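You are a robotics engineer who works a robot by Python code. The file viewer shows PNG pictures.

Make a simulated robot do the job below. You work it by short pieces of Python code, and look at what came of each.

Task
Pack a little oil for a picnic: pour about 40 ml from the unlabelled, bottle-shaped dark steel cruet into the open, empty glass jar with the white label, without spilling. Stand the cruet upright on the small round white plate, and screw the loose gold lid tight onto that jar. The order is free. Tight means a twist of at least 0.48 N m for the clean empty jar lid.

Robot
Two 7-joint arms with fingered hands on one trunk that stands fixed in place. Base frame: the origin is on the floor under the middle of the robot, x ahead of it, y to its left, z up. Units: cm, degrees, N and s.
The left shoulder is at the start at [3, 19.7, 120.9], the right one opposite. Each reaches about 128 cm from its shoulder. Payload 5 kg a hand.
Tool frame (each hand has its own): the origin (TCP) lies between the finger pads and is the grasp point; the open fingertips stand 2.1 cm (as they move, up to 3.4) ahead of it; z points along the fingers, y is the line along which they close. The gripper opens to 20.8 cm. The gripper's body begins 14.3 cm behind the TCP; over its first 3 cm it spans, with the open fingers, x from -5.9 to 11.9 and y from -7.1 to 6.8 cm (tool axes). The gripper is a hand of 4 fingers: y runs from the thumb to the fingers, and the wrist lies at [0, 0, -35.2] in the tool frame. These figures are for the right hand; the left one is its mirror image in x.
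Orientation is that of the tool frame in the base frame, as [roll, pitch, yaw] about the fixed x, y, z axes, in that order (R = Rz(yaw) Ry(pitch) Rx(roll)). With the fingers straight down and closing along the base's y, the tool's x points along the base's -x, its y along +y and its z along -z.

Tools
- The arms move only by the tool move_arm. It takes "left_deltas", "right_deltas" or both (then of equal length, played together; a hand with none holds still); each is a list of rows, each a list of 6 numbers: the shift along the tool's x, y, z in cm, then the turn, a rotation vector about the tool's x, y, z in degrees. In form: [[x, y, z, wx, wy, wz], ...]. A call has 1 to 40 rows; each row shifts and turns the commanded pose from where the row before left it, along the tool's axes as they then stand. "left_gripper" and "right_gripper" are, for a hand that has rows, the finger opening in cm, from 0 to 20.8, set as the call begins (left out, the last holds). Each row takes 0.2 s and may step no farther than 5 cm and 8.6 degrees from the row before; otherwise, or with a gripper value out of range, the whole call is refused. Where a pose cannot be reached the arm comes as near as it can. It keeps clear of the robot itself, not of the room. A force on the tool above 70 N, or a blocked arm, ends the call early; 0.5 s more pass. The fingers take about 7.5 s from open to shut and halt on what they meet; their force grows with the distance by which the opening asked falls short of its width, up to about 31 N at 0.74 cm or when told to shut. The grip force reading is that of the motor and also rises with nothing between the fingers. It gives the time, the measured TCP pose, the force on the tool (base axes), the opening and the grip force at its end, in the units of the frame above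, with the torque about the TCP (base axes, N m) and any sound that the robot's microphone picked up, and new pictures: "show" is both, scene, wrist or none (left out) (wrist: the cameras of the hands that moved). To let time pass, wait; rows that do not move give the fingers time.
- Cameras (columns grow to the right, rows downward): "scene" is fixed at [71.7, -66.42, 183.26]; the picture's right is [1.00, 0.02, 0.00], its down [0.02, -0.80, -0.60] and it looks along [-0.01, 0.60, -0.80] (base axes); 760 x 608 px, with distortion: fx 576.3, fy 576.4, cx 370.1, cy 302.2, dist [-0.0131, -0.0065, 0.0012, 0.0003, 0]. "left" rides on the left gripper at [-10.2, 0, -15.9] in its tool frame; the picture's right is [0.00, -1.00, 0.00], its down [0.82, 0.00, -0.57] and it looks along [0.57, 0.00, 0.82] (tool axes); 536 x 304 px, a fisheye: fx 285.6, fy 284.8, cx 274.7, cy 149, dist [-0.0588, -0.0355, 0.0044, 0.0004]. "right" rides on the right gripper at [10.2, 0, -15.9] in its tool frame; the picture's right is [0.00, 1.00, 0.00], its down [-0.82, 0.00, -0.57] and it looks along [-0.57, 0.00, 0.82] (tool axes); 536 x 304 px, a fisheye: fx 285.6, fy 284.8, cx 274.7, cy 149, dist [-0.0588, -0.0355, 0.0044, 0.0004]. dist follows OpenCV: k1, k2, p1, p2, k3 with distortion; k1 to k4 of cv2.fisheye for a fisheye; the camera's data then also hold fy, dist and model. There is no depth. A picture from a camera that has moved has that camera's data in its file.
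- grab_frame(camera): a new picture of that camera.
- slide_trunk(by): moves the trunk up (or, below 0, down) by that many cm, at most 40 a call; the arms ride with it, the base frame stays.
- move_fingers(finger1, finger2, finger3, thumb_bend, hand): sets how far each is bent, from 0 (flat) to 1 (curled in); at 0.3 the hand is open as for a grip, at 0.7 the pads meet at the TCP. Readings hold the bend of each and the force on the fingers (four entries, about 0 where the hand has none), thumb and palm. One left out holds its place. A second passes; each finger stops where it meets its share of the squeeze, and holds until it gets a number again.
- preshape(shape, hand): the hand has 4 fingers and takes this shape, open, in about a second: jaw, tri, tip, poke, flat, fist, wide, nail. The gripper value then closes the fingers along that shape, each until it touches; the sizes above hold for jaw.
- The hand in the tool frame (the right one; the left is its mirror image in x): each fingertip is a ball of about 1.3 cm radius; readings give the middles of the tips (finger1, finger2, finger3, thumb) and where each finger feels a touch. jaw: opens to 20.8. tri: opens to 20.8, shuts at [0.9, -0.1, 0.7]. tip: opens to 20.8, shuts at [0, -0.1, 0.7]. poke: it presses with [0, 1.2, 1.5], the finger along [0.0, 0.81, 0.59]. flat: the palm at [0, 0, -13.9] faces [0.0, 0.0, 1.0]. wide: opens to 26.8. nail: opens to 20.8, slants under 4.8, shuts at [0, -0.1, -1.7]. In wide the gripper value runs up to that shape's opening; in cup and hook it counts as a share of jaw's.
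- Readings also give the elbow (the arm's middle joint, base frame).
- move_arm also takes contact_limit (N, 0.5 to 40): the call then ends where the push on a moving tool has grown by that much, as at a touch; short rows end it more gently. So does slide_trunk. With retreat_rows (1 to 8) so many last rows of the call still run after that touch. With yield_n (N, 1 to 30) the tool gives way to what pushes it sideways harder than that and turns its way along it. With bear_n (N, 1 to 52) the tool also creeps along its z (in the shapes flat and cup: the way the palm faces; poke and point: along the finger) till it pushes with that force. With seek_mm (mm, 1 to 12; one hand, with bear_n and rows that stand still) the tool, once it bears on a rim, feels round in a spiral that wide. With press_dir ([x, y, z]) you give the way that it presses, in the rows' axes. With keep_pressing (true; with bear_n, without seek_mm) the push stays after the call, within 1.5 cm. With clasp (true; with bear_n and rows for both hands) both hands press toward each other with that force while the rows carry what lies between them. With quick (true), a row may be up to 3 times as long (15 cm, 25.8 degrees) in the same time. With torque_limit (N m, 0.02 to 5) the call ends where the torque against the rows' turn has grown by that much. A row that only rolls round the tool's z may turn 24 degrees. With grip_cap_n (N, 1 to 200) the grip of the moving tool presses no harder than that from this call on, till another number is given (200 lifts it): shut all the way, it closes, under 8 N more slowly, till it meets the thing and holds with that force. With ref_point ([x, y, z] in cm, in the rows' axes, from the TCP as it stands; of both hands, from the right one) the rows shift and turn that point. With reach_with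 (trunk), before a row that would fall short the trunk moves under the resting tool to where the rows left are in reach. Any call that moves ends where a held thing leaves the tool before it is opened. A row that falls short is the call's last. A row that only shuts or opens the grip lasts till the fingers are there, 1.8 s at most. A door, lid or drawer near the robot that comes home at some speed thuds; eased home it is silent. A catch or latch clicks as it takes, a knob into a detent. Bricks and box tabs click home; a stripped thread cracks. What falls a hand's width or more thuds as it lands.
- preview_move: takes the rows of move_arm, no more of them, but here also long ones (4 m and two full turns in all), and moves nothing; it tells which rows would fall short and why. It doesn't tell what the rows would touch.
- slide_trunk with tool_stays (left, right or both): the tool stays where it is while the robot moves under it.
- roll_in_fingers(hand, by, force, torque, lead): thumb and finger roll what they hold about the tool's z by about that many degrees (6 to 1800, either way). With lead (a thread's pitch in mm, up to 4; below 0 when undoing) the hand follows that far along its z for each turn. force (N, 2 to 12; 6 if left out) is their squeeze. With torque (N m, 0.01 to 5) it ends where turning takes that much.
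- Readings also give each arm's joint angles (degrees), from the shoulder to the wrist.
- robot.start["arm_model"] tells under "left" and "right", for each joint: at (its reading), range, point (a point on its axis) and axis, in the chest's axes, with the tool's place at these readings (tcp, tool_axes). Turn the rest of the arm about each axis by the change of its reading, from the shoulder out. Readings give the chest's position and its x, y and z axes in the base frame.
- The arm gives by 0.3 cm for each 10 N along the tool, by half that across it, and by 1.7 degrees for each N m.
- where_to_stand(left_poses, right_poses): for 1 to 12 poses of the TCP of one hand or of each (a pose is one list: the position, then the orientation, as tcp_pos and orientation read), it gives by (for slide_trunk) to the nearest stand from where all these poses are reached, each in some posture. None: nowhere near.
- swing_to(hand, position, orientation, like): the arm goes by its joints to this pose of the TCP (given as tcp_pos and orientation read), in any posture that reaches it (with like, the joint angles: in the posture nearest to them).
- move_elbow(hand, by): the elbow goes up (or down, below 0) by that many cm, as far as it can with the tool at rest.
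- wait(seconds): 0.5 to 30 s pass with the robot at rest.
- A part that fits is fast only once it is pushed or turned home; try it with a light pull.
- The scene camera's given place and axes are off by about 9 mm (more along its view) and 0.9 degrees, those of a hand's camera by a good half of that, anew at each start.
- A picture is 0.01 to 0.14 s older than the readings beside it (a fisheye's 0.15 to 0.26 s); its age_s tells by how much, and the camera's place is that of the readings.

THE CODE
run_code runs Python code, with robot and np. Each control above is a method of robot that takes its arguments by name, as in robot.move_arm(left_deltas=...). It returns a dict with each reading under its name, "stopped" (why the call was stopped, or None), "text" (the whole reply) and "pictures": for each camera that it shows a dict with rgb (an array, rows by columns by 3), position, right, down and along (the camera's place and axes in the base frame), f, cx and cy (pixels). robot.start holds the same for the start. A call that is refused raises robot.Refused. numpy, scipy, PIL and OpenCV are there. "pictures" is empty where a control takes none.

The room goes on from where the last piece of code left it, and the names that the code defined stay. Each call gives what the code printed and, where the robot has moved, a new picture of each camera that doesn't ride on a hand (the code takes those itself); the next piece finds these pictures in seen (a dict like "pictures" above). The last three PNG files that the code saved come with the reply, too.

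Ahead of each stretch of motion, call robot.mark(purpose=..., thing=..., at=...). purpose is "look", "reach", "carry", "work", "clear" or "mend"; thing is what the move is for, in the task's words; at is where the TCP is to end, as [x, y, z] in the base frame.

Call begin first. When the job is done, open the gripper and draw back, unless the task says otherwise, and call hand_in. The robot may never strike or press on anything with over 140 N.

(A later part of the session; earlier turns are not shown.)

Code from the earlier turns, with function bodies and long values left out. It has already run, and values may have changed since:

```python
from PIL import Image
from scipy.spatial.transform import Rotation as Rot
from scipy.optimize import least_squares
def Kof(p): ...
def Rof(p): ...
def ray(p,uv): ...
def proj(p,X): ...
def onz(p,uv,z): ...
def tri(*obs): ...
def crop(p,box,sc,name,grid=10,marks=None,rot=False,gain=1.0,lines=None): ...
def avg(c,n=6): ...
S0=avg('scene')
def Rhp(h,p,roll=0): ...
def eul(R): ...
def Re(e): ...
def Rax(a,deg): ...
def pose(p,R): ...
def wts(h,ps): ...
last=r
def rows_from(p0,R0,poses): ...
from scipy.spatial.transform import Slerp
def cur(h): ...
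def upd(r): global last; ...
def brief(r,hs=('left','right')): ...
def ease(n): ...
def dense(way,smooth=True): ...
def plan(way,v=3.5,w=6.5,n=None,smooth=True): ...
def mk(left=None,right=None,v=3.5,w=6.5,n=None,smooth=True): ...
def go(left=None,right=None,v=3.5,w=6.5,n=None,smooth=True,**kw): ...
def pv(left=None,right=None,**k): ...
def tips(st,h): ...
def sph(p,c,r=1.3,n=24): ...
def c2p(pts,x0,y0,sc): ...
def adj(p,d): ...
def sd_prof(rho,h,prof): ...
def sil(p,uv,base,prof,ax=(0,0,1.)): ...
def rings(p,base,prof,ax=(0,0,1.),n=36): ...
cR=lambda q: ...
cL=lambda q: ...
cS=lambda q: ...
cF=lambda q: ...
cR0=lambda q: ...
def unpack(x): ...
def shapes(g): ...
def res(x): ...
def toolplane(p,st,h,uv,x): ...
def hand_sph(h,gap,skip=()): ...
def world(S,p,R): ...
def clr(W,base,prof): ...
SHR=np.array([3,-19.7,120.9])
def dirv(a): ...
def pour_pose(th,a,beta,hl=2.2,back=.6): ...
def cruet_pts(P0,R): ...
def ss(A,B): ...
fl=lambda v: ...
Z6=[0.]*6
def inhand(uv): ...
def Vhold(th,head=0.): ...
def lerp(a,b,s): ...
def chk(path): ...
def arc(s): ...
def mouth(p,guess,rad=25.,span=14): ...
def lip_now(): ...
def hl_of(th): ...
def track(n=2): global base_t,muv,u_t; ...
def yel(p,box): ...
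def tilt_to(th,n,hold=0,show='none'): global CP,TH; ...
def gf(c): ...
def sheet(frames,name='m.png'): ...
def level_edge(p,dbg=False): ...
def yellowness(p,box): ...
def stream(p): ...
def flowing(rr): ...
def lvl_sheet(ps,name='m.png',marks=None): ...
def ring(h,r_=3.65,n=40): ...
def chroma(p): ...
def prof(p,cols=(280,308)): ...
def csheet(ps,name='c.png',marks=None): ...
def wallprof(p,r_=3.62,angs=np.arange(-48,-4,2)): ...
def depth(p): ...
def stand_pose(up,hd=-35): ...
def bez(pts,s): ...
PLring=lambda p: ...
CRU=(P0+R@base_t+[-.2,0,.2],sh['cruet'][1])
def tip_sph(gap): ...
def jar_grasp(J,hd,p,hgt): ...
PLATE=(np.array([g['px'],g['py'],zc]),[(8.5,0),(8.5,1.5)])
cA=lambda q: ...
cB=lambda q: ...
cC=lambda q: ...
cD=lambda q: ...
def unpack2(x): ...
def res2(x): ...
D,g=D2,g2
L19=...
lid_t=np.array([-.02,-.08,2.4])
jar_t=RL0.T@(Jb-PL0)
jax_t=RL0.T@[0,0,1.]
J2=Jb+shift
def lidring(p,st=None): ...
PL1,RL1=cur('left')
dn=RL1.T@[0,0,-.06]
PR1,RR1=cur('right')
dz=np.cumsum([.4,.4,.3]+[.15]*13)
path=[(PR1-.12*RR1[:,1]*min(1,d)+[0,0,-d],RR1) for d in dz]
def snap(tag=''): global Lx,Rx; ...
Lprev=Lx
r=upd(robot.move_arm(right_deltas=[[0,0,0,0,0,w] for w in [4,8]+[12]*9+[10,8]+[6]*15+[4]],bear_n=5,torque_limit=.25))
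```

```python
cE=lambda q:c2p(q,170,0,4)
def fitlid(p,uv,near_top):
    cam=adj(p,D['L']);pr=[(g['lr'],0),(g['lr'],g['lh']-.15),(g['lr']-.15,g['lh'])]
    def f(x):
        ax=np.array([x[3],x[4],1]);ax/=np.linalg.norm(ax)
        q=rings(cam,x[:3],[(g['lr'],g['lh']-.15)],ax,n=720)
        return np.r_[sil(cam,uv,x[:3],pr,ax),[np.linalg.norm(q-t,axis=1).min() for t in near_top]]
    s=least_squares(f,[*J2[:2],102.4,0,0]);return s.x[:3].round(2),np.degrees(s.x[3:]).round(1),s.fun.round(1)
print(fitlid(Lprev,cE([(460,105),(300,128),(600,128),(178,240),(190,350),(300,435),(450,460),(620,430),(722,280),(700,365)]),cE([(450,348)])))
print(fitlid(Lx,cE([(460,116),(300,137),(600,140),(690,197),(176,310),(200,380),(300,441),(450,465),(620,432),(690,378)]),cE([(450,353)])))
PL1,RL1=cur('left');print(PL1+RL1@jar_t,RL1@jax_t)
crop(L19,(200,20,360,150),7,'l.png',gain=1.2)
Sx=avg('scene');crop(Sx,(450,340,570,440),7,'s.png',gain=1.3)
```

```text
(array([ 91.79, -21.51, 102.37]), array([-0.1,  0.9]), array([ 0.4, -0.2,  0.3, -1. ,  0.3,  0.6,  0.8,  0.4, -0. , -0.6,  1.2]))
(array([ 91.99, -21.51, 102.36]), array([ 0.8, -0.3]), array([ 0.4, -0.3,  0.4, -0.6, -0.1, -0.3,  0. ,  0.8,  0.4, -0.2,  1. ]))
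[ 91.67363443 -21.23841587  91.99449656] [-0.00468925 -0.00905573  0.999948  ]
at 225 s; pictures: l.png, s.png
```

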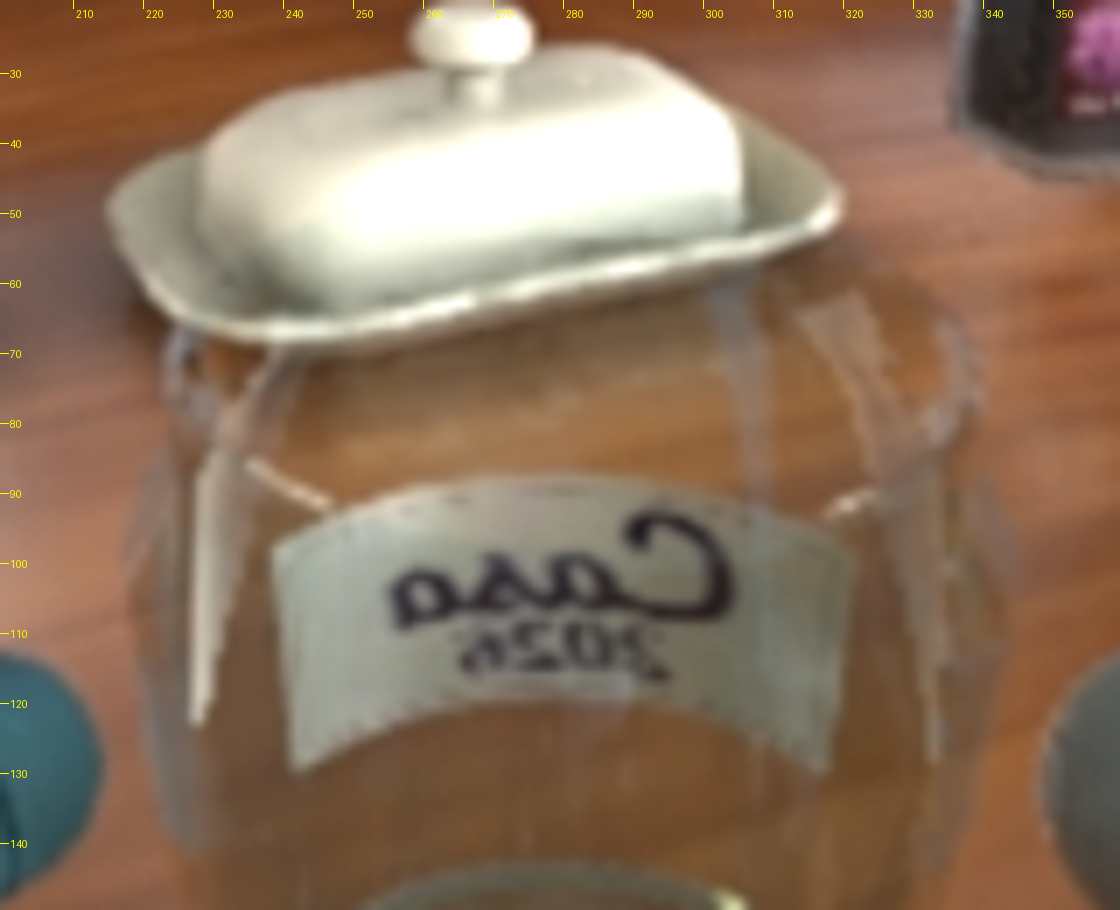

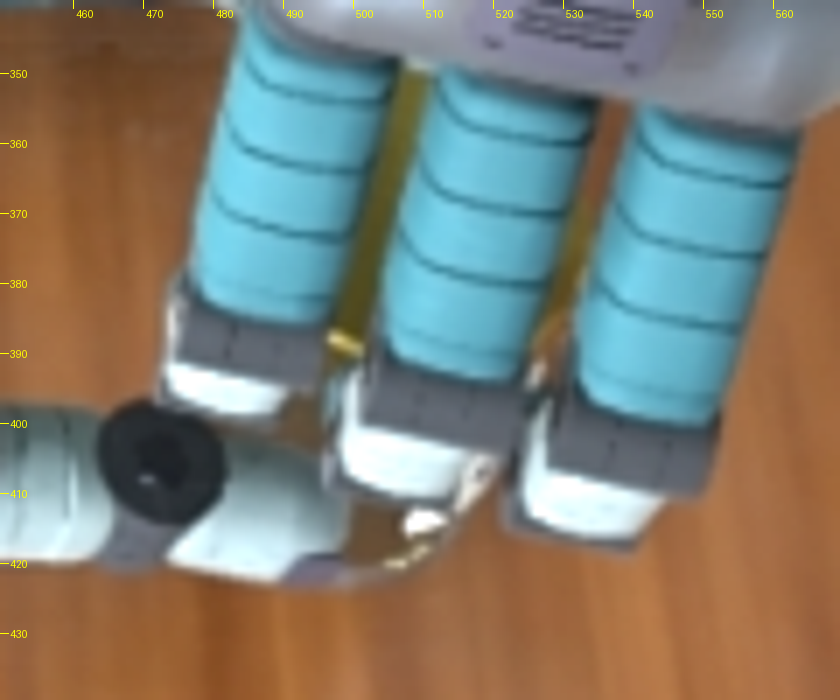

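```python
robot.mark(purpose='work',thing='tighten the gold lid on the glass jar',at=fl(cur('right')[0]))
Lprev=Lx
r=upd(robot.move_arm(right_deltas=[Z6,Z6]+[[0,0,0,0,0,1.]]*8,right_gripper=0,grip_cap_n=26,bear_n=5,torque_limit=.7));brief(r)
snap()
```

```text
t 228.5 stopped stopped in row 9 (right hand): the torque grew by the amount asked; the commanded pose is now the measured one {"right joints allow a turn about the tool's z of": [70.0, -290.0], 'trunk travel left (down, up)': [-7.5, 41.5], 'stops so far': 1}
  left {'tcp_pos': [91.01, -21.01, 98.25], 'orientation': [178.1, 79.8, 149.7], 'ft_force': [1.1, 0.2, -1.1], 'ft_torque': [0.02, -0.02, -0.27], 'finger_gap': 7.22, 'grasp_force': 30.8, 'shape': 'tip', 'bend': [0.26, 0.56, 0.26, 0.56], 'finger forces': [0.1, 30.3, 0.0, 0.0, 29.7, 0.0], 'fingertips': [[-3.74, 12.38, 0.59], [0.05, 4.91, 0.8], [3.71, 12.41, 0.59], [0.01, -5.11, 0.43]], 'touch': [None, [0.05, 4.05, 0.66], None, [0.03, -3.93, 0.6]], 'joint angles': [-30.2, 65.4, -16.9, 102.7, -6.4, -59.1, 88.6], 'elbow': [42.65, 4.95, 144.91]}
  right {'tcp_pos': [91.56, -21.02, 104.85], 'orientation': [179.4, 0.1, -17.3], 'ft_force': [-0.7, 0.4, 1.3], 'ft_torque': [-0.08, 0.01, 0.24], 'finger_gap': 6.39, 'grasp_force': 25.7, 'shape': 'jaw', 'bend': [0.59, 0.56, 0.63, 0.57], 'finger forces': [0.0, 19.6, 3.9, 0.1, 22.7, 0.0], 'fingertips': [[3.68, 4.37, 0.55], [0.02, 5.02, 0.86], [-3.71, 3.19, 0.79], [0.03, -4.87, 0.52]], 'touch': [None, [-0.09, 4.01, 0.85], [-2.89, 2.55, 0.77], [0.11, -3.76, 0.63]], 'joint angles': [-12.4, 62.8, -29.6, 37.5, 5.6, 82.3, 104.6], 'elbow': [46.81, -19.01, 142.43]}
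lid bottom over rim [-0.22  0.27 -0.58]
at 229 s; pictures: scene, l.png, r.png
```

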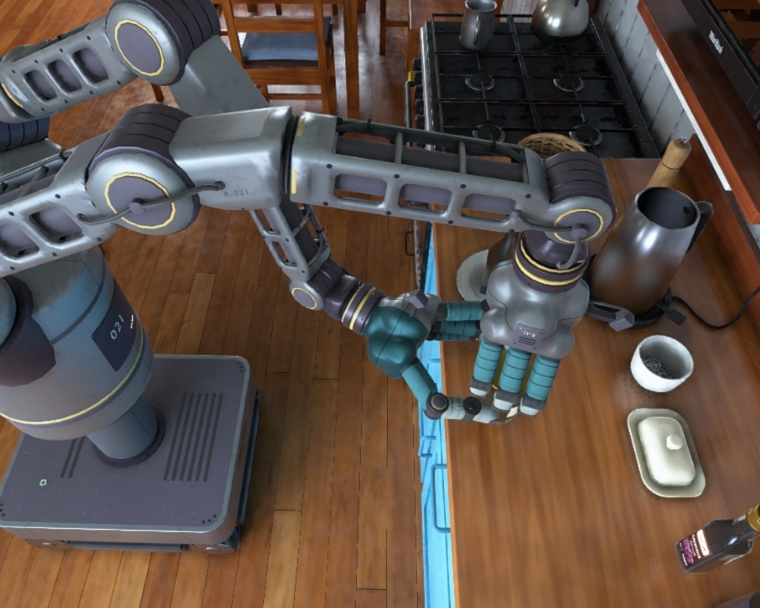

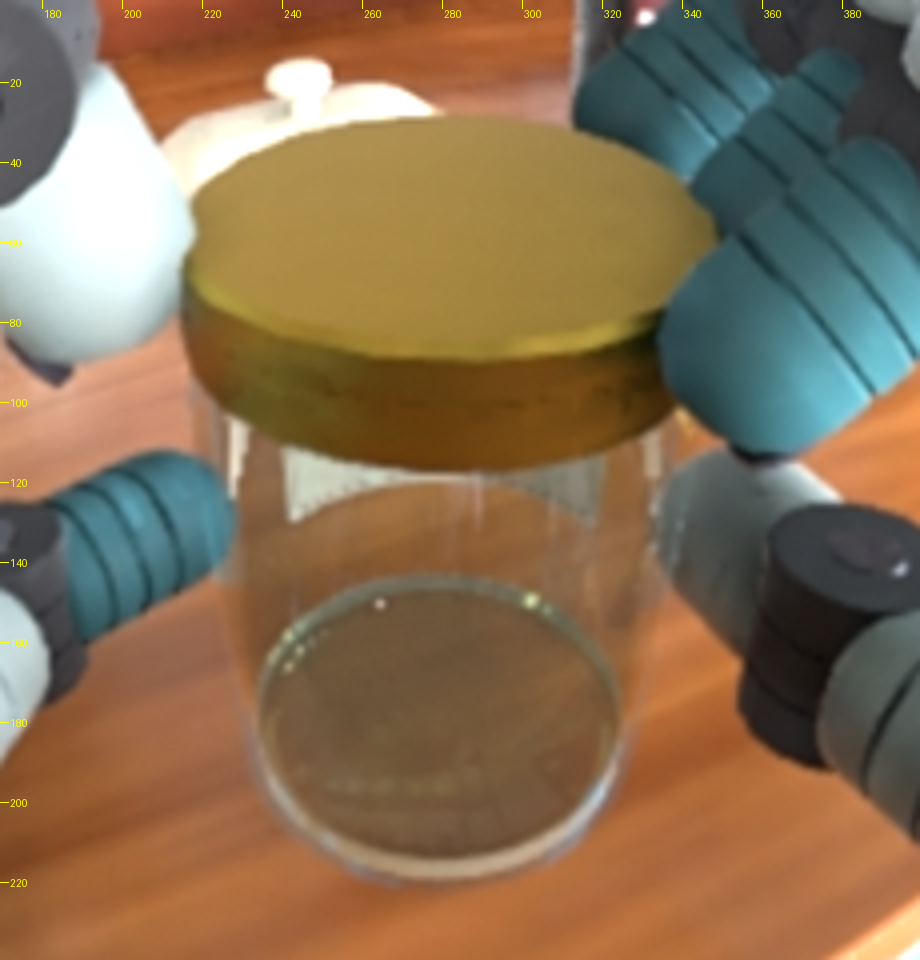

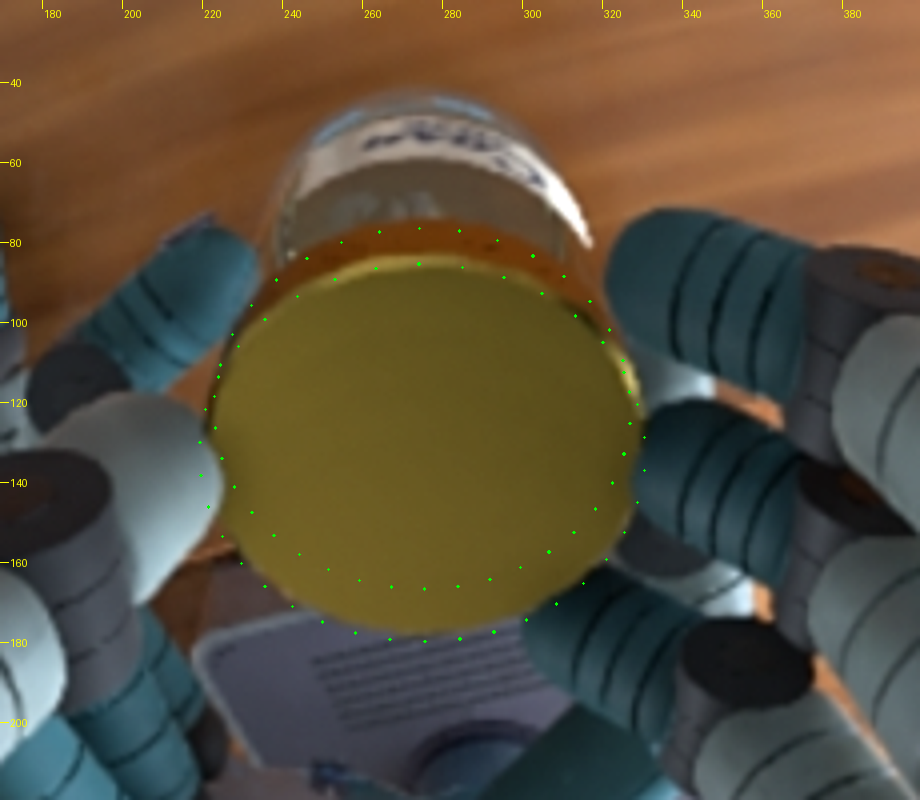

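```python
Lprev=Lx
r=upd(robot.move_arm(right_deltas=[[0,0,0,0,0,1.]]*4+[Z6]*3,bear_n=4,torque_limit=.75));brief(r)
snap()
```

```text
t 230.9 stopped None {"right joints allow a turn about the tool's z of": [70.0, -290.0], 'trunk travel left (down, up)': [-7.5, 41.5], 'stops so far': 1}
  left {'tcp_pos': [90.97, -20.91, 98.35], 'orientation': [178.1, 79.7, 149.2], 'ft_force': [0.3, 0.4, -2.7], 'mean force': [0.67, 0.29, -3.7], 'ft_torque': [-0.02, -0.01, -0.76], 'finger_gap': 7.22, 'grasp_force': 30.5, 'shape': 'tip', 'bend': [0.26, 0.56, 0.26, 0.56], 'finger forces': [0.1, 30.6, 0.0, 0.0, 29.9, 0.0], 'fingertips': [[-3.74, 12.38, 0.59], [0.05, 4.91, 0.8], [3.71, 12.41, 0.59], [0.02, -5.03, 0.49]], 'touch': [None, [-0.03, 3.98, 0.86], None, [-0.01, -3.96, 0.5]], 'joint angles': [-29.8, 65.3, -16.9, 102.6, -7.5, -59.1, 88.9], 'elbow': [42.97, 5.31, 144.71]}
  right {'tcp_pos': [91.57, -21.14, 104.85], 'orientation': [179.5, -0.1, -20.3], 'ft_force': [-1.3, -0.4, 2.3], 'mean force': [-1.06, -0.05, 3.52], 'ft_torque': [-0.06, 0.06, 0.71], 'finger_gap': 6.39, 'grasp_force': 26.1, 'shape': 'jaw', 'bend': [0.59, 0.56, 0.63, 0.57], 'finger forces': [0.0, 20.4, 3.5, 0.0, 23.3, 0.0], 'fingertips': [[3.68, 4.37, 0.55], [0.02, 5.02, 0.86], [-3.63, 3.31, 0.7], [0.03, -4.87, 0.52]], 'touch': [None, [-0.07, 4.04, 0.94], [-2.87, 2.5, 0.85], [0.13, -3.74, 0.65]], 'joint angles': [-12.6, 62.8, -30.1, 37.6, 6.0, 82.3, 107.6], 'elbow': [46.83, -18.85, 142.19]}
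lid bottom over rim [-0.2   0.15 -0.58]
at 231 s; pictures: scene, l.png, r.png
```

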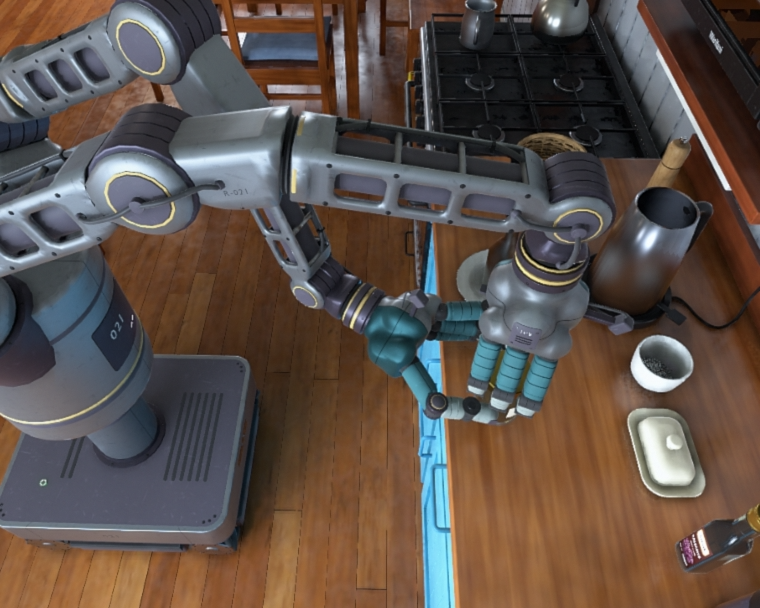

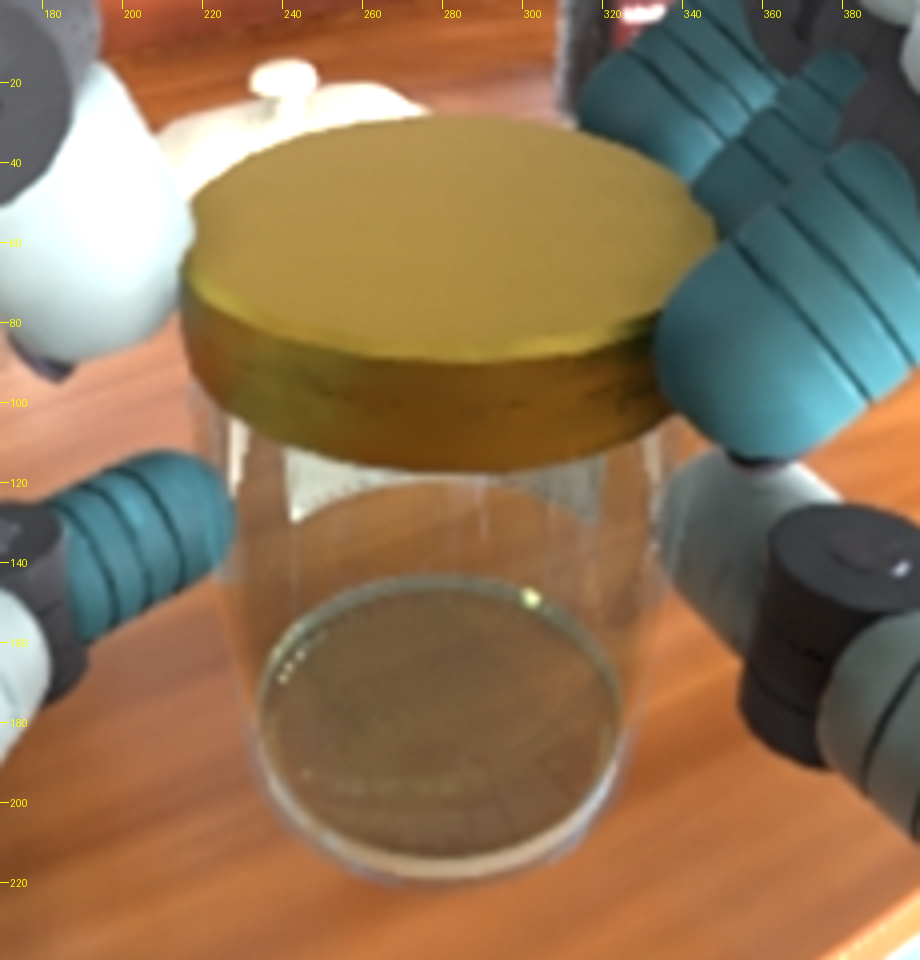

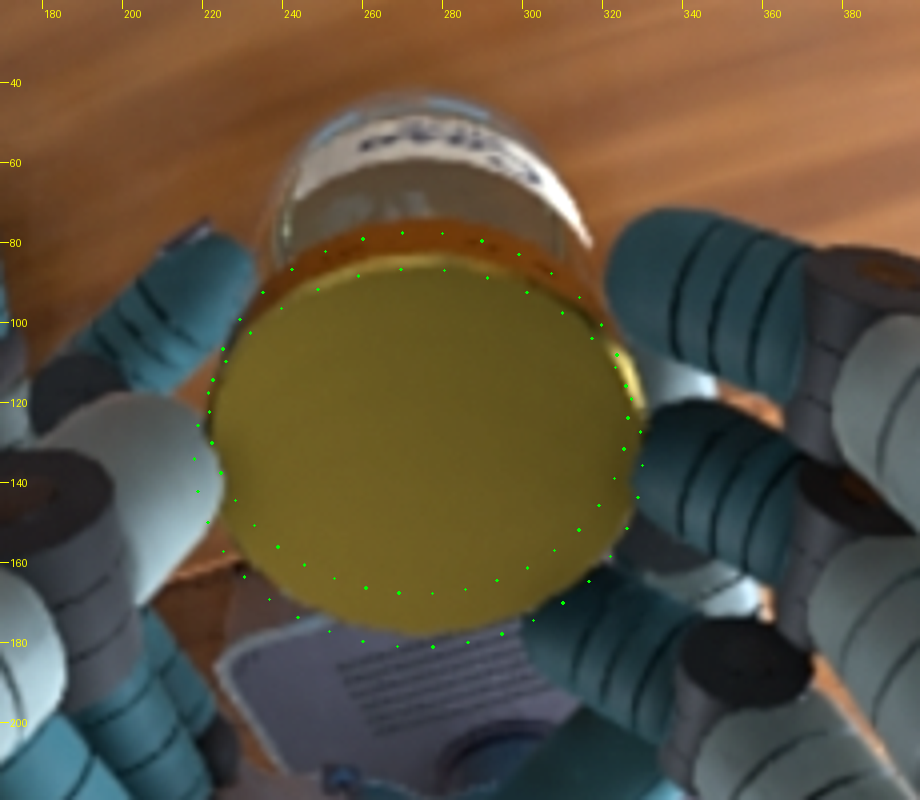

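```python
robot.mark(purpose='work',thing='light pull to check the gold lid',at=fl(cur('right')[0]+[0,0,.3]))
r=upd(robot.move_arm(right_deltas=[[0,0,-.09,0,0,0]]*4+[Z6]*3,contact_limit=10));brief(r)
snap()
```

```text
t 232.5 stopped None {"right joints allow a turn about the tool's z of": [70.0, -290.0], 'trunk travel left (down, up)': [-7.5, 41.5], 'stops so far': 1}
  left {'tcp_pos': [90.97, -20.92, 98.4], 'orientation': [177.3, 79.6, 149.1], 'ft_force': [0.3, 0.4, 0.4], 'mean force': [-0.28, 0.47, 0.17], 'ft_torque': [0.06, -0.02, -0.75], 'finger_gap': 7.22, 'grasp_force': 30.8, 'shape': 'tip', 'bend': [0.26, 0.56, 0.26, 0.56], 'finger forces': [0.0, 30.5, 0.1, 0.0, 30.3, 0.1], 'fingertips': [[-3.74, 12.38, 0.59], [0.05, 4.91, 0.8], [3.71, 12.41, 0.59], [0.02, -5.03, 0.49]], 'touch': [None, [0.01, 3.98, 0.78], None, [-0.05, -3.84, 0.56]], 'joint angles': [-30.3, 65.3, -16.9, 102.7, -6.2, -59.1, 88.4], 'elbow': [42.61, 5.1, 145.07]}
  right {'tcp_pos': [91.59, -21.13, 104.77], 'orientation': [179.5, -0.2, -21.4], 'ft_force': [0.2, -0.6, -3.2], 'mean force': [0.13, -0.32, -2.86], 'ft_torque': [-0.05, 0.04, 0.79], 'finger_gap': 6.39, 'grasp_force': 25.8, 'shape': 'jaw', 'bend': [0.59, 0.56, 0.62, 0.57], 'finger forces': [0.0, 19.7, 3.4, 0.1, 22.6, 0.0], 'fingertips': [[3.68, 4.37, 0.55], [0.02, 5.02, 0.86], [-3.63, 3.31, 0.7], [0.03, -4.87, 0.52]], 'touch': [None, [-0.06, 4.01, 0.89], [-2.92, 2.49, 0.86], [0.09, -3.72, 0.59]], 'joint angles': [-12.8, 62.5, -30.3, 38.1, 6.0, 81.9, 108.6], 'elbow': [46.57, -18.98, 142.51]}
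lid bottom over rim [-0.18  0.16 -0.66]
at 233 s; pictures: scene, l.png, r.png
```

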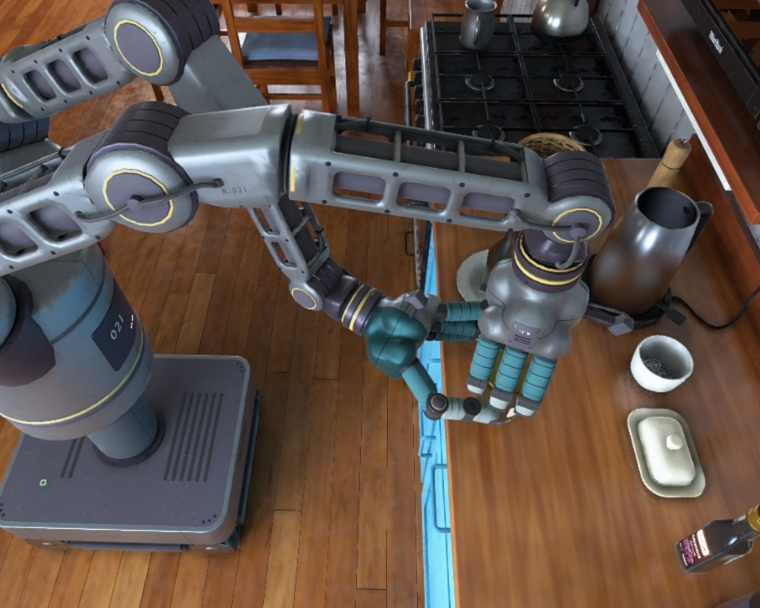

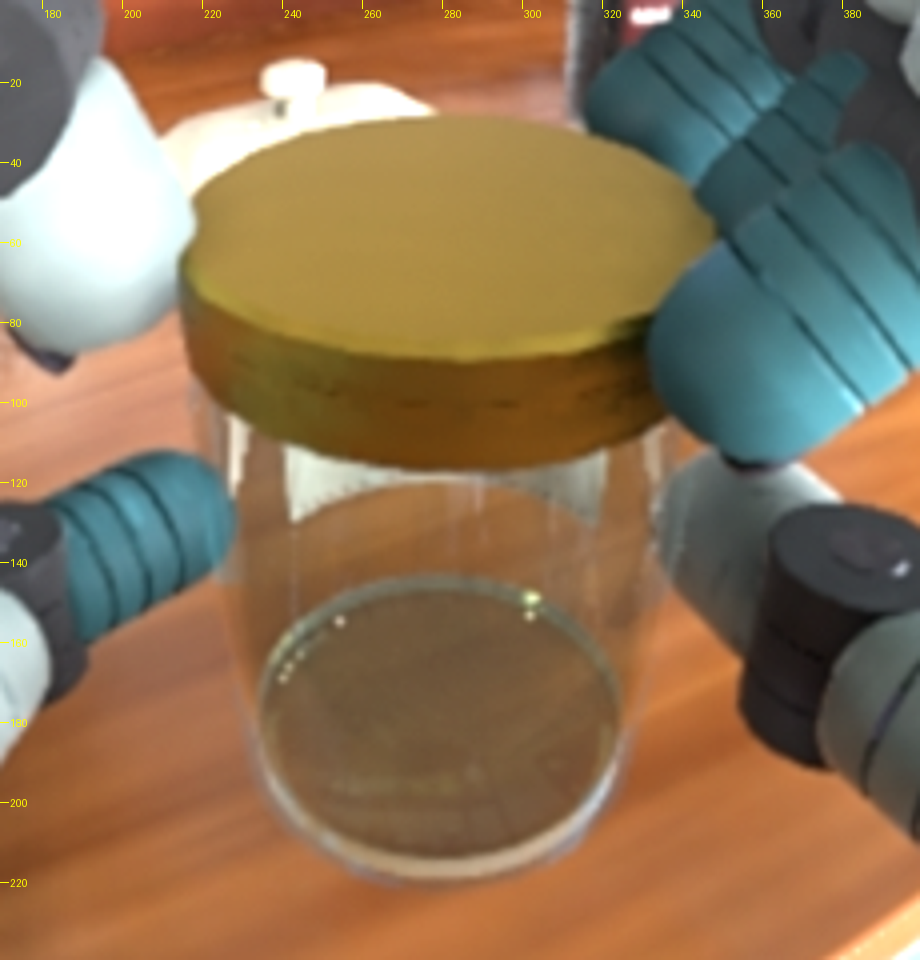

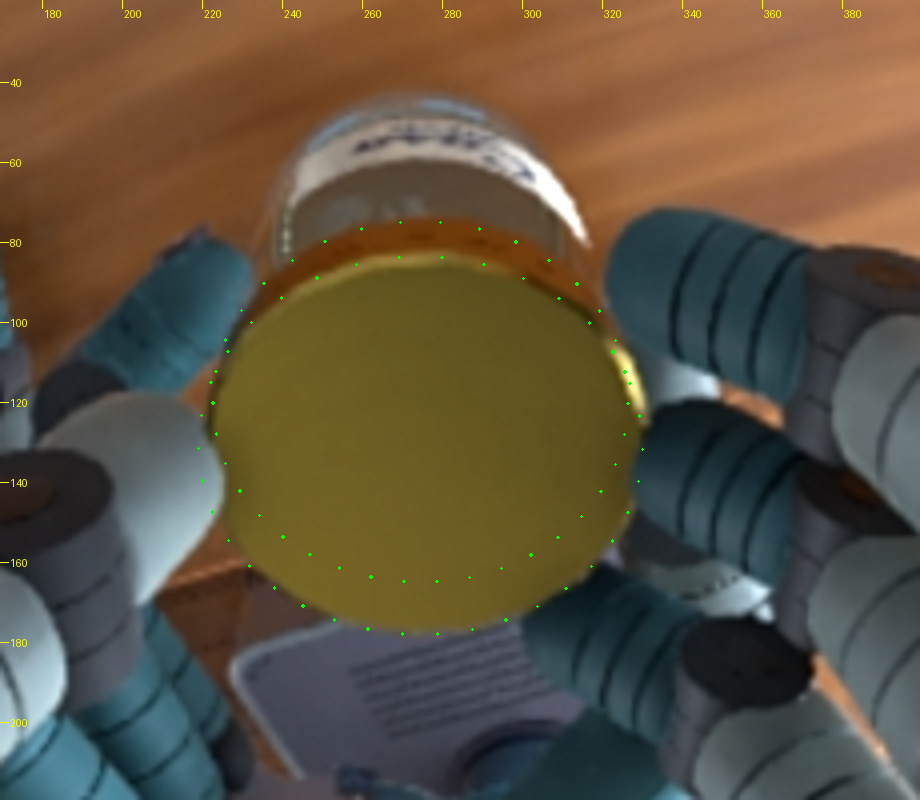

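```python
PR1,RR1=cur('right');PL1,RL1=cur('left');Jn=PL1+RL1@jar_t
JAR=(Jn,[(3.95,0),(3.95,12.1)])
Pend=np.array([80,-38,116.]);Rend=Rax([0,1,0],-10)@RR1
sl=Slerp([0,1],Rot.from_matrix([RR1,Rend]))
pathR=[(bez([PR1,PR1+[0,0,8],PR1+[-2,-5,11],Pend],s),sl(min(s,1)**2).as_matrix()) for s in ease(14)]
W=world(tip_sph(7.6),PL1,RL1)
c=np.array([[clr(world(hand_sph('right',11),*q),*JAR).min(),ss(W,world(hand_sph('right',11),*q)),np.linalg.norm(q[0]-35.2*q[1][:,2]-SHR-[0,0,1.5])] for q in pathR]);print(c.round(1))
rows=[Z6]*7+rows_from(PR1,RR1,pathR);t=robot.preview_move(right_deltas=rows)['text'];print(t)
if t.startswith('every') and c[:,:2].min()>.9:
    robot.mark(purpose='clear',thing='gold lid',at=fl(Pend))
    r=upd(robot.move_arm(right_deltas=rows,right_gripper=11.5));brief(r)
    Lx=avg('left',6);crop(Lx,(170,0,400,240),4,'l.png',grid=20,gain=1.5)
```

```text
[[ 1.5  2.3 90.4]
 [ 1.9  3.3 90.6]
 [ 2.7  4.9 90.7]
 [ 3.8  6.3 90.7]
 [ 4.9  7.7 90.4]
 [ 6.   9.1 89.8]
 [ 7.1 10.3 88.9]
 [ 8.  10.8 87.7]
 [ 8.8 10.8 86.2]
 [ 9.4 11.1 84.4]
 [10.4 12.  82.3]
 [11.9 13.2 80.3]
 [13.1 13.4 78.9]
 [13.7 13.6 78.4]]
every row is in reach
right fingertips at the last pose, as now bent (base frame): [[81.8, -43.4, 115.9], [78.2, -42.6, 115.0], [75.5, -39.7, 114.5], [81.8, -33.5, 115.9]]
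t 239.1 stopped None {"right joints allow a turn about the tool's z of": [100.0, -290.0], 'trunk travel left (down, up)': [-7.5, 41.5], 'stops so far': 1}
  left {'tcp_pos': [91.13, -21.07, 98.38], 'orientation': [177.1, 79.8, 149.6], 'ft_force': [-0.1, -0.3, -2.6], 'ft_torque': [0.04, 0.03, -0.01], 'finger_gap': 7.22, 'grasp_force': 31.1, 'shape': 'tip', 'bend': [0.26, 0.56, 0.26, 0.56], 'finger forces': [0.1, 29.7, 0.0, 0.0, 29.8, 0.0], 'fingertips': [[-3.74, 12.38, 0.59], [0.05, 4.91, 0.8], [3.71, 12.41, 0.59], [-0.07, -5.11, 0.52]], 'touch': [None, [0.05, 4.0, 0.65], None, [-0.01, -3.9, 0.55]], 'joint angles': [-30.4, 65.6, -16.8, 102.7, -5.0, -59.4, 87.9], 'elbow': [42.6, 4.51, 144.81]}
  right {'tcp_pos': [79.76, -37.98, 116.03], 'orientation': [-176.8, -9.3, -22.3], 'ft_force': [1.0, 0.4, 0.2], 'ft_torque': [0.01, 0.0, 0.01], 'finger_gap': 11.51, 'grasp_force': 0.1, 'shape': 'jaw', 'bend': [0.48, 0.48, 0.48, 0.48], 'finger forces': [0.1, 0.0, 0.0, 0.0, 0.1, 0.1], 'fingertips': [[3.71, 7.05, 0.93], [0.02, 7.08, 0.92], [-3.62, 7.04, 0.82], [0.06, -7.38, 0.65]], 'joint angles': [-16.7, 31.8, -35.1, 76.1, -0.1, 62.1, 98.4], 'elbow': [30.86, -27.75, 160.53]}
at 239 s; pictures: scene, l.png
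```

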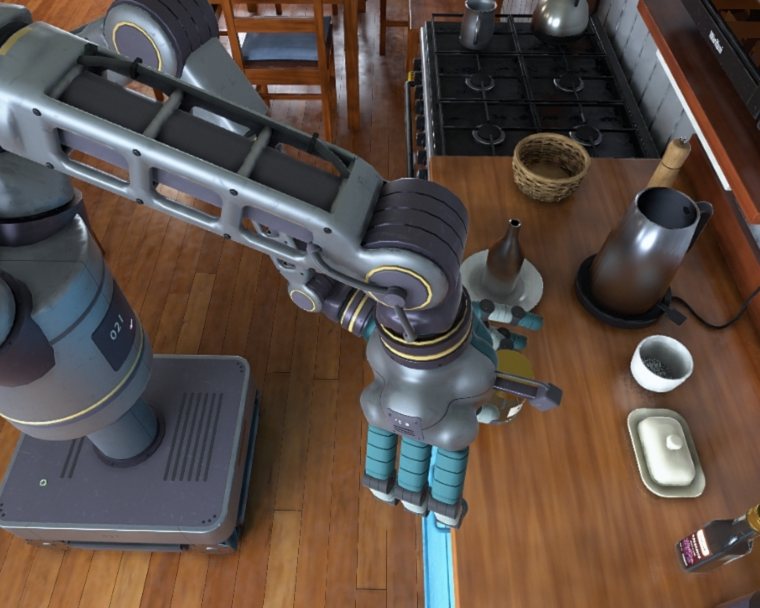

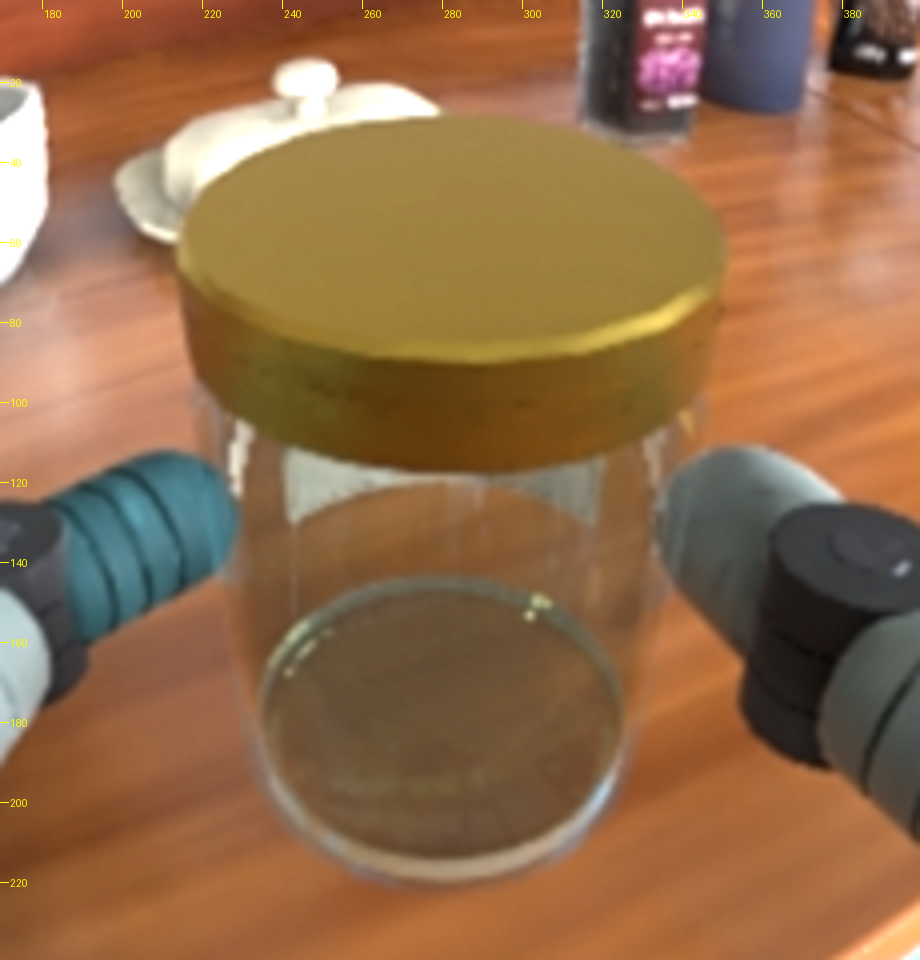

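```python
PL1,RL1=cur('left')
robot.mark(purpose='carry',thing='glass jar with the white label',at=fl(PL1-[0,0,.15]))
dn=RL1.T@[0,0,-.07]
r=upd(robot.move_arm(left_deltas=[fl(dn)+[0,0,0]]*6,contact_limit=3));brief(r,['left'])
PL1,RL1=cur('left');Jn=PL1+RL1@jar_t;JAR=(Jn,[(3.95,0),(3.95,12.1)])
Pend=PL1+[-20,6,7]
pathL=[(bez([PL1,PL1+[-8,1.2,4],Pend],s),RL1) for s in ease(12)]
WR=world(hand_sph('right',11.5),*cur('right'))
c=np.array([[clr(W,*JAR).min(),clr(W,*CRU).min(),clr(W,*PLATE).min(),ss(W,WR)] for W in [world(tip_sph(12.5),*q) for q in [(PL1,RL1)]+pathL]]);print(c.round(1))
rows=[Z6]*9+rows_from(PL1,RL1,pathL);t=robot.preview_move(left_deltas=rows)['text'];print(t)
if t.startswith('every') and c.min()>.6 and c[:,:2].min()>1.4:
    robot.mark(purpose='clear',thing='glass jar with the white label',at=fl(Pend))
    r=upd(robot.move_arm(left_deltas=rows,left_gripper=13));brief(r)
    Lx=avg('left',6);Rx=avg('right',6);crop(Lx,(0,0,536,304),2.5,'l.png',grid=20,gain=1.2);crop(Rx,(0,0,536,304),2.5,'r.png',grid=20,gain=1.2)
    Sx=avg('scene');a_=crop(S0,(420,120,760,608),2,'s.png',grid=0);b_=crop(Sx,(420,120,760,608),2,'s.png',grid=0)
    im=Image.new('RGB',(1360,976));im.paste(a_,(0,0));im.paste(b_,(680,0));im.save('s.png')
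```

```text
t 240.4 stopped stopped in row 4 (left hand): the force on the tool changed by as much as was asked; the commanded pose now lies on the row's line, as far along as the tool got {"left joints allow a turn about the tool's z of": [190.0, -210.0], 'trunk travel left (down, up)': [-7.5, 41.5], 'stops so far': 1}
  left {'tcp_pos': [91.13, -21.05, 98.35], 'orientation': [177.8, 79.9, 150.3], 'ft_force': [0.9, 0.6, 0.8], 'ft_torque': [-0.07, 0.04, 0.06], 'finger_gap': 7.22, 'grasp_force': 31.1, 'shape': 'tip', 'bend': [0.26, 0.56, 0.26, 0.56], 'finger forces': [0.0, 29.9, 0.0, 0.0, 29.5, 0.0], 'fingertips': [[-3.74, 12.38, 0.59], [0.05, 4.91, 0.8], [3.71, 12.41, 0.59], [-0.07, -5.11, 0.52]], 'touch': [None, [0.06, 3.98, 0.69], None, [0.02, -3.89, 0.53]], 'joint angles': [-30.3, 65.6, -16.7, 102.6, -5.1, -59.5, 88.0], 'elbow': [42.6, 5.09, 144.52]}
[[ 2.3  5.8  1.1 13.5]
 [ 2.1  5.7  1.2 13.4]
 [ 1.9  5.5  1.4 13.2]
 [ 1.9  5.2  1.9 12.8]
 [ 2.4  5.2  2.6 12.5]
 [ 3.5  5.6  3.5 12.3]
 [ 5.   6.3  4.6 12.1]
 [ 6.9  7.5  5.8 12.4]
 [ 9.   8.9  7.2 13.1]
 [11.4 10.7  8.9 14.3]
 [13.6 12.4 10.6 15.6]
 [15.  13.6 11.7 16.6]
 [15.5 14.1 12.1 17. ]]
every row is in reach
left fingertips at the last pose, as now bent (base frame): [[78.0, -4.6, 108.9], [74.1, -11.0, 105.2], [76.8, -3.9, 101.6], [69.2, -19.7, 105.2]]
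t 246.6 stopped None {"left joints allow a turn about the tool's z of": [90.0, -210.0], 'trunk travel left (down, up)': [-7.5, 41.5], 'stops so far': 1}
  left {'tcp_pos': [71.03, -15.05, 105.31], 'orientation': [176.9, 79.8, 149.6], 'ft_force': [-1.0, 0.3, 0.5], 'ft_torque': [0.02, -0.05, 0.0], 'finger_gap': 12.87, 'grasp_force': 0.0, 'shape': 'tip', 'bend': [0.01, 0.45, 0.0, 0.45], 'finger forces': [0.1, 0.0, 0.1, 0.1, 0.1, 0.1], 'fingertips': [[-3.74, 16.08, -1.57], [0.01, 7.63, 0.82], [3.66, 16.38, -1.97], [-0.03, -7.97, 0.63]], 'joint angles': [-36.5, 50.8, -16.4, 136.0, -1.0, -76.9, 83.9], 'elbow': [35.86, 7.6, 155.34]}
  right {'tcp_pos': [79.74, -37.98, 116.0], 'orientation': [-176.8, -9.3, -22.3], 'ft_force': [-0.1, 0.2, -0.2], 'ft_torque': [0.0, 0.02, -0.02], 'finger_gap': 11.51, 'grasp_force': 0.0, 'shape': 'jaw', 'bend': [0.48, 0.48, 0.48, 0.48], 'finger forces': [0.1, 0.0, 0.0, 0.0, 0.0, 0.0], 'fingertips': [[3.71, 7.05, 0.93], [0.02, 7.08, 0.92], [-3.62, 7.04, 0.82], [0.06, -7.38, 0.65]], 'joint angles': [-16.6, 32.0, -35.0, 76.0, 0.0, 62.1, 98.3], 'elbow': [31.04, -27.89, 160.44]}
at 247 s; pictures: scene, l.png, r.png, s.png
```

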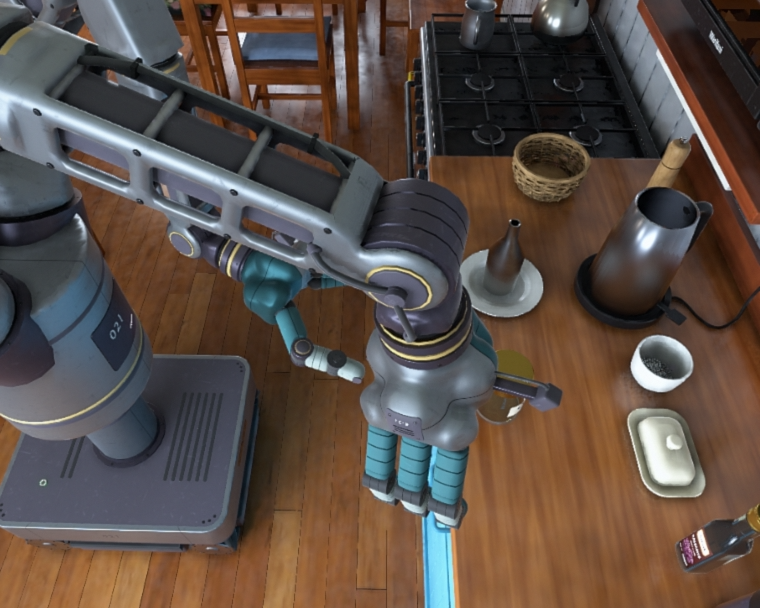

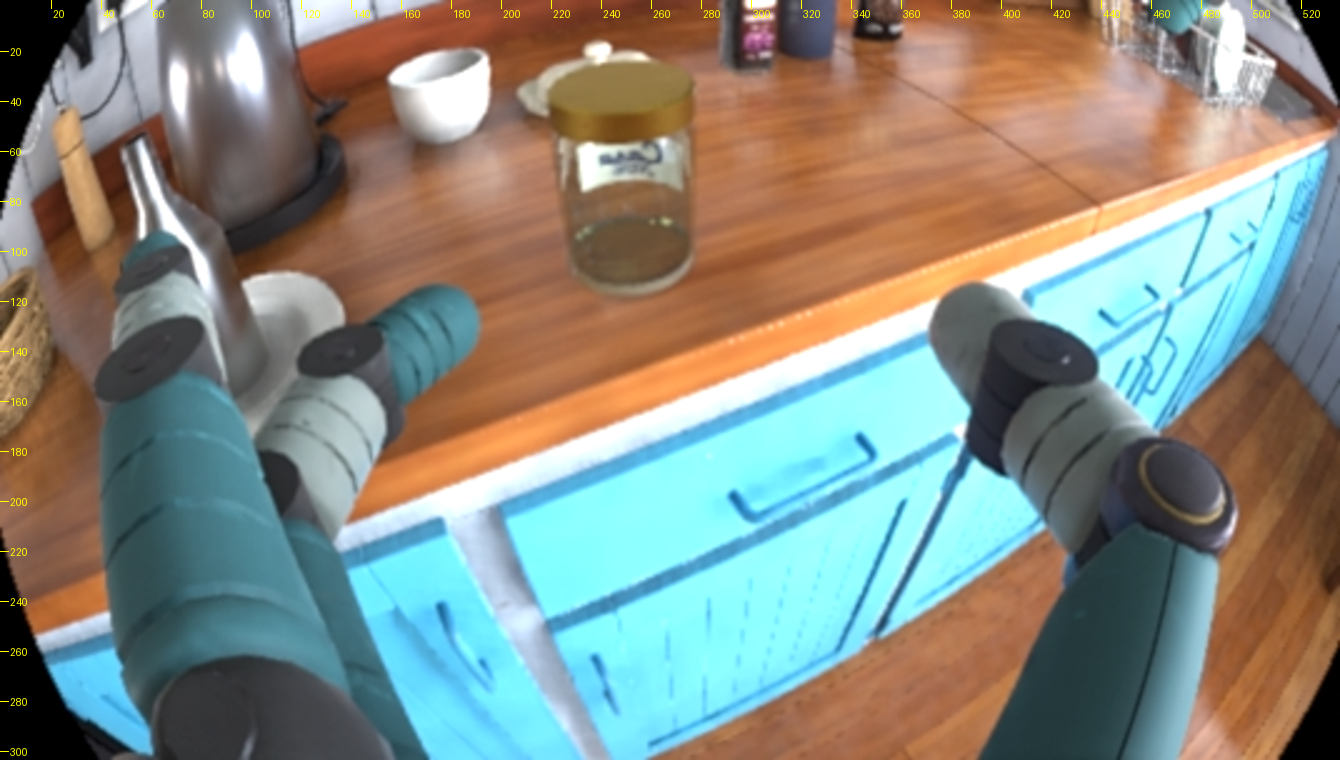

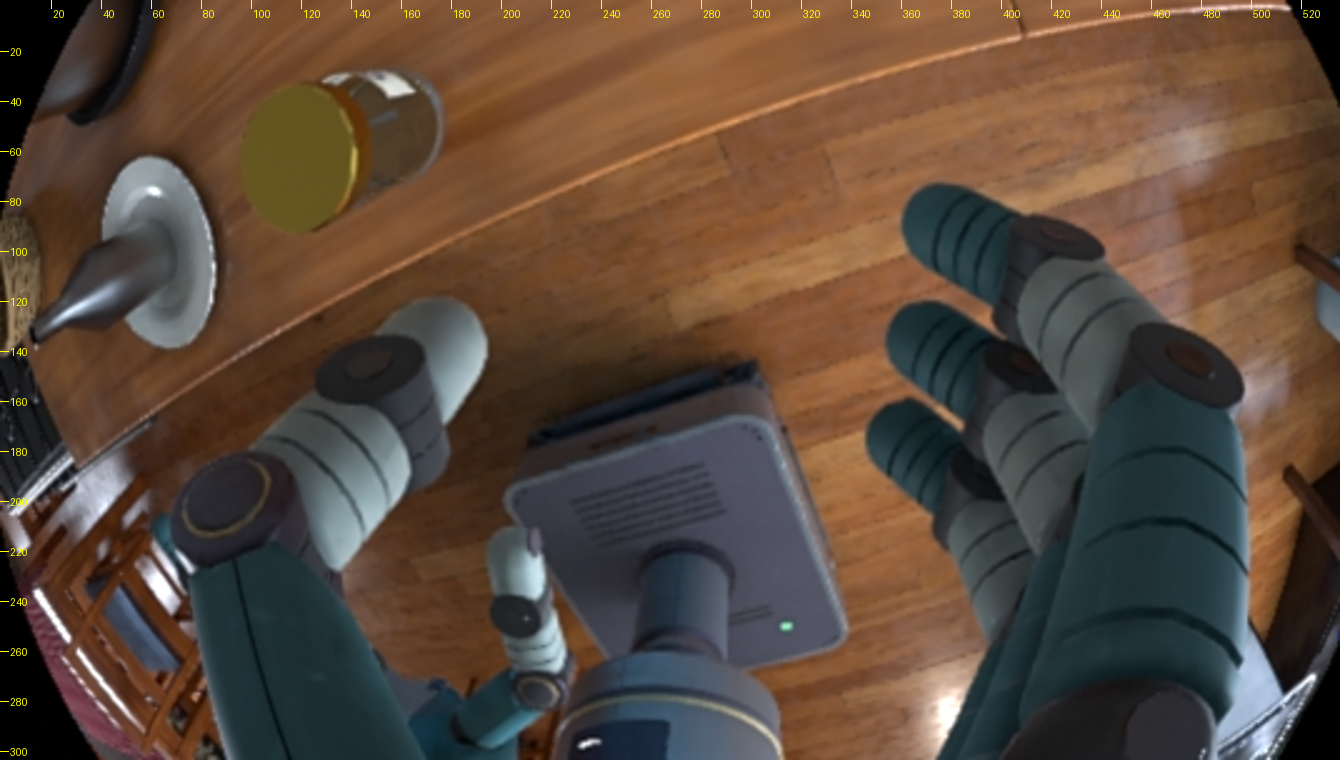

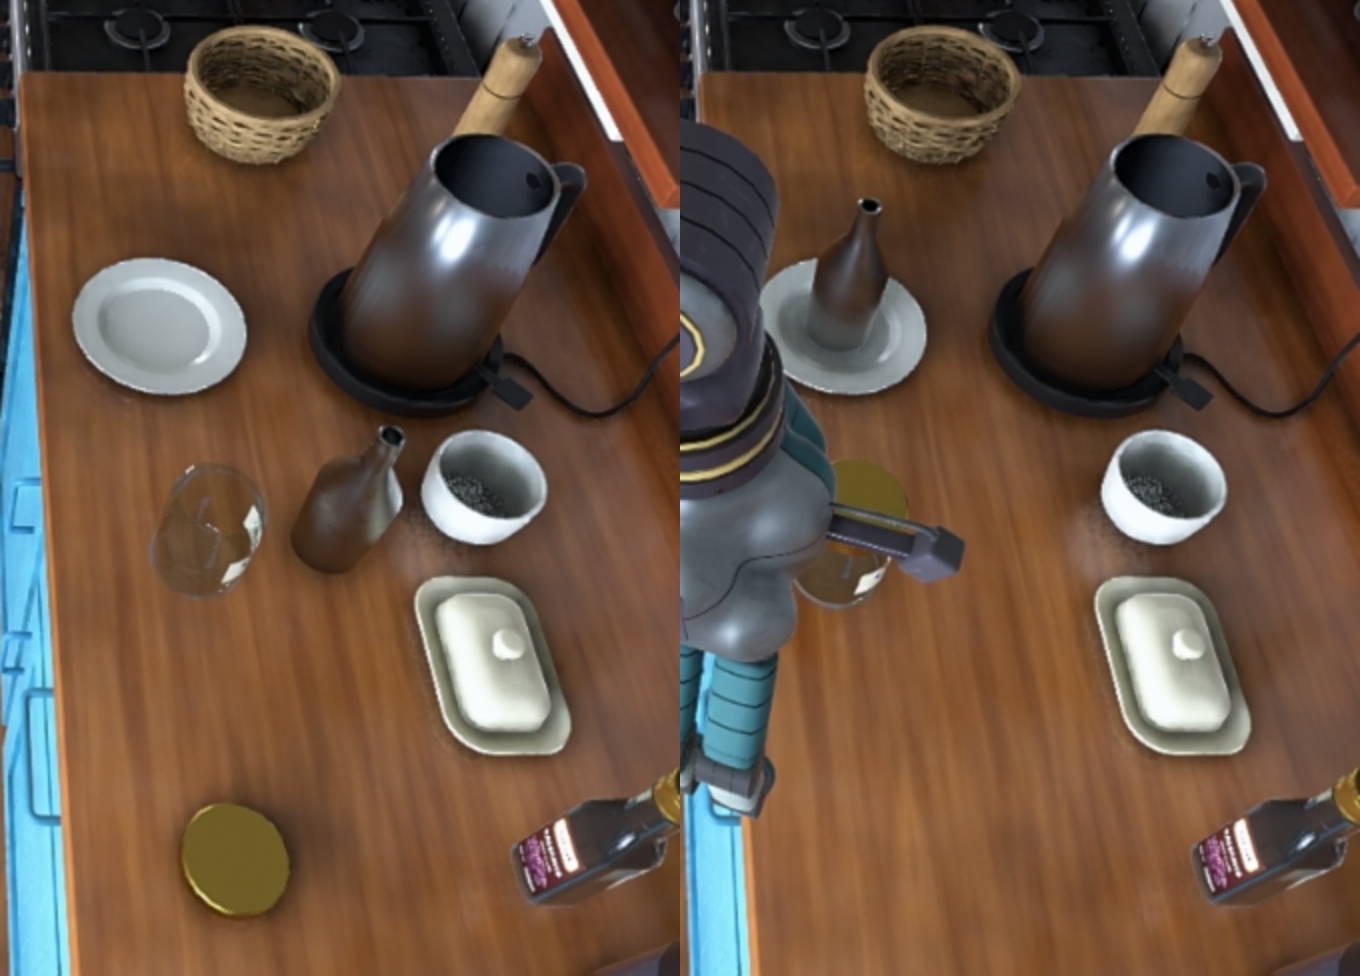

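Request:
hand_in()

```text
Handed in.
```

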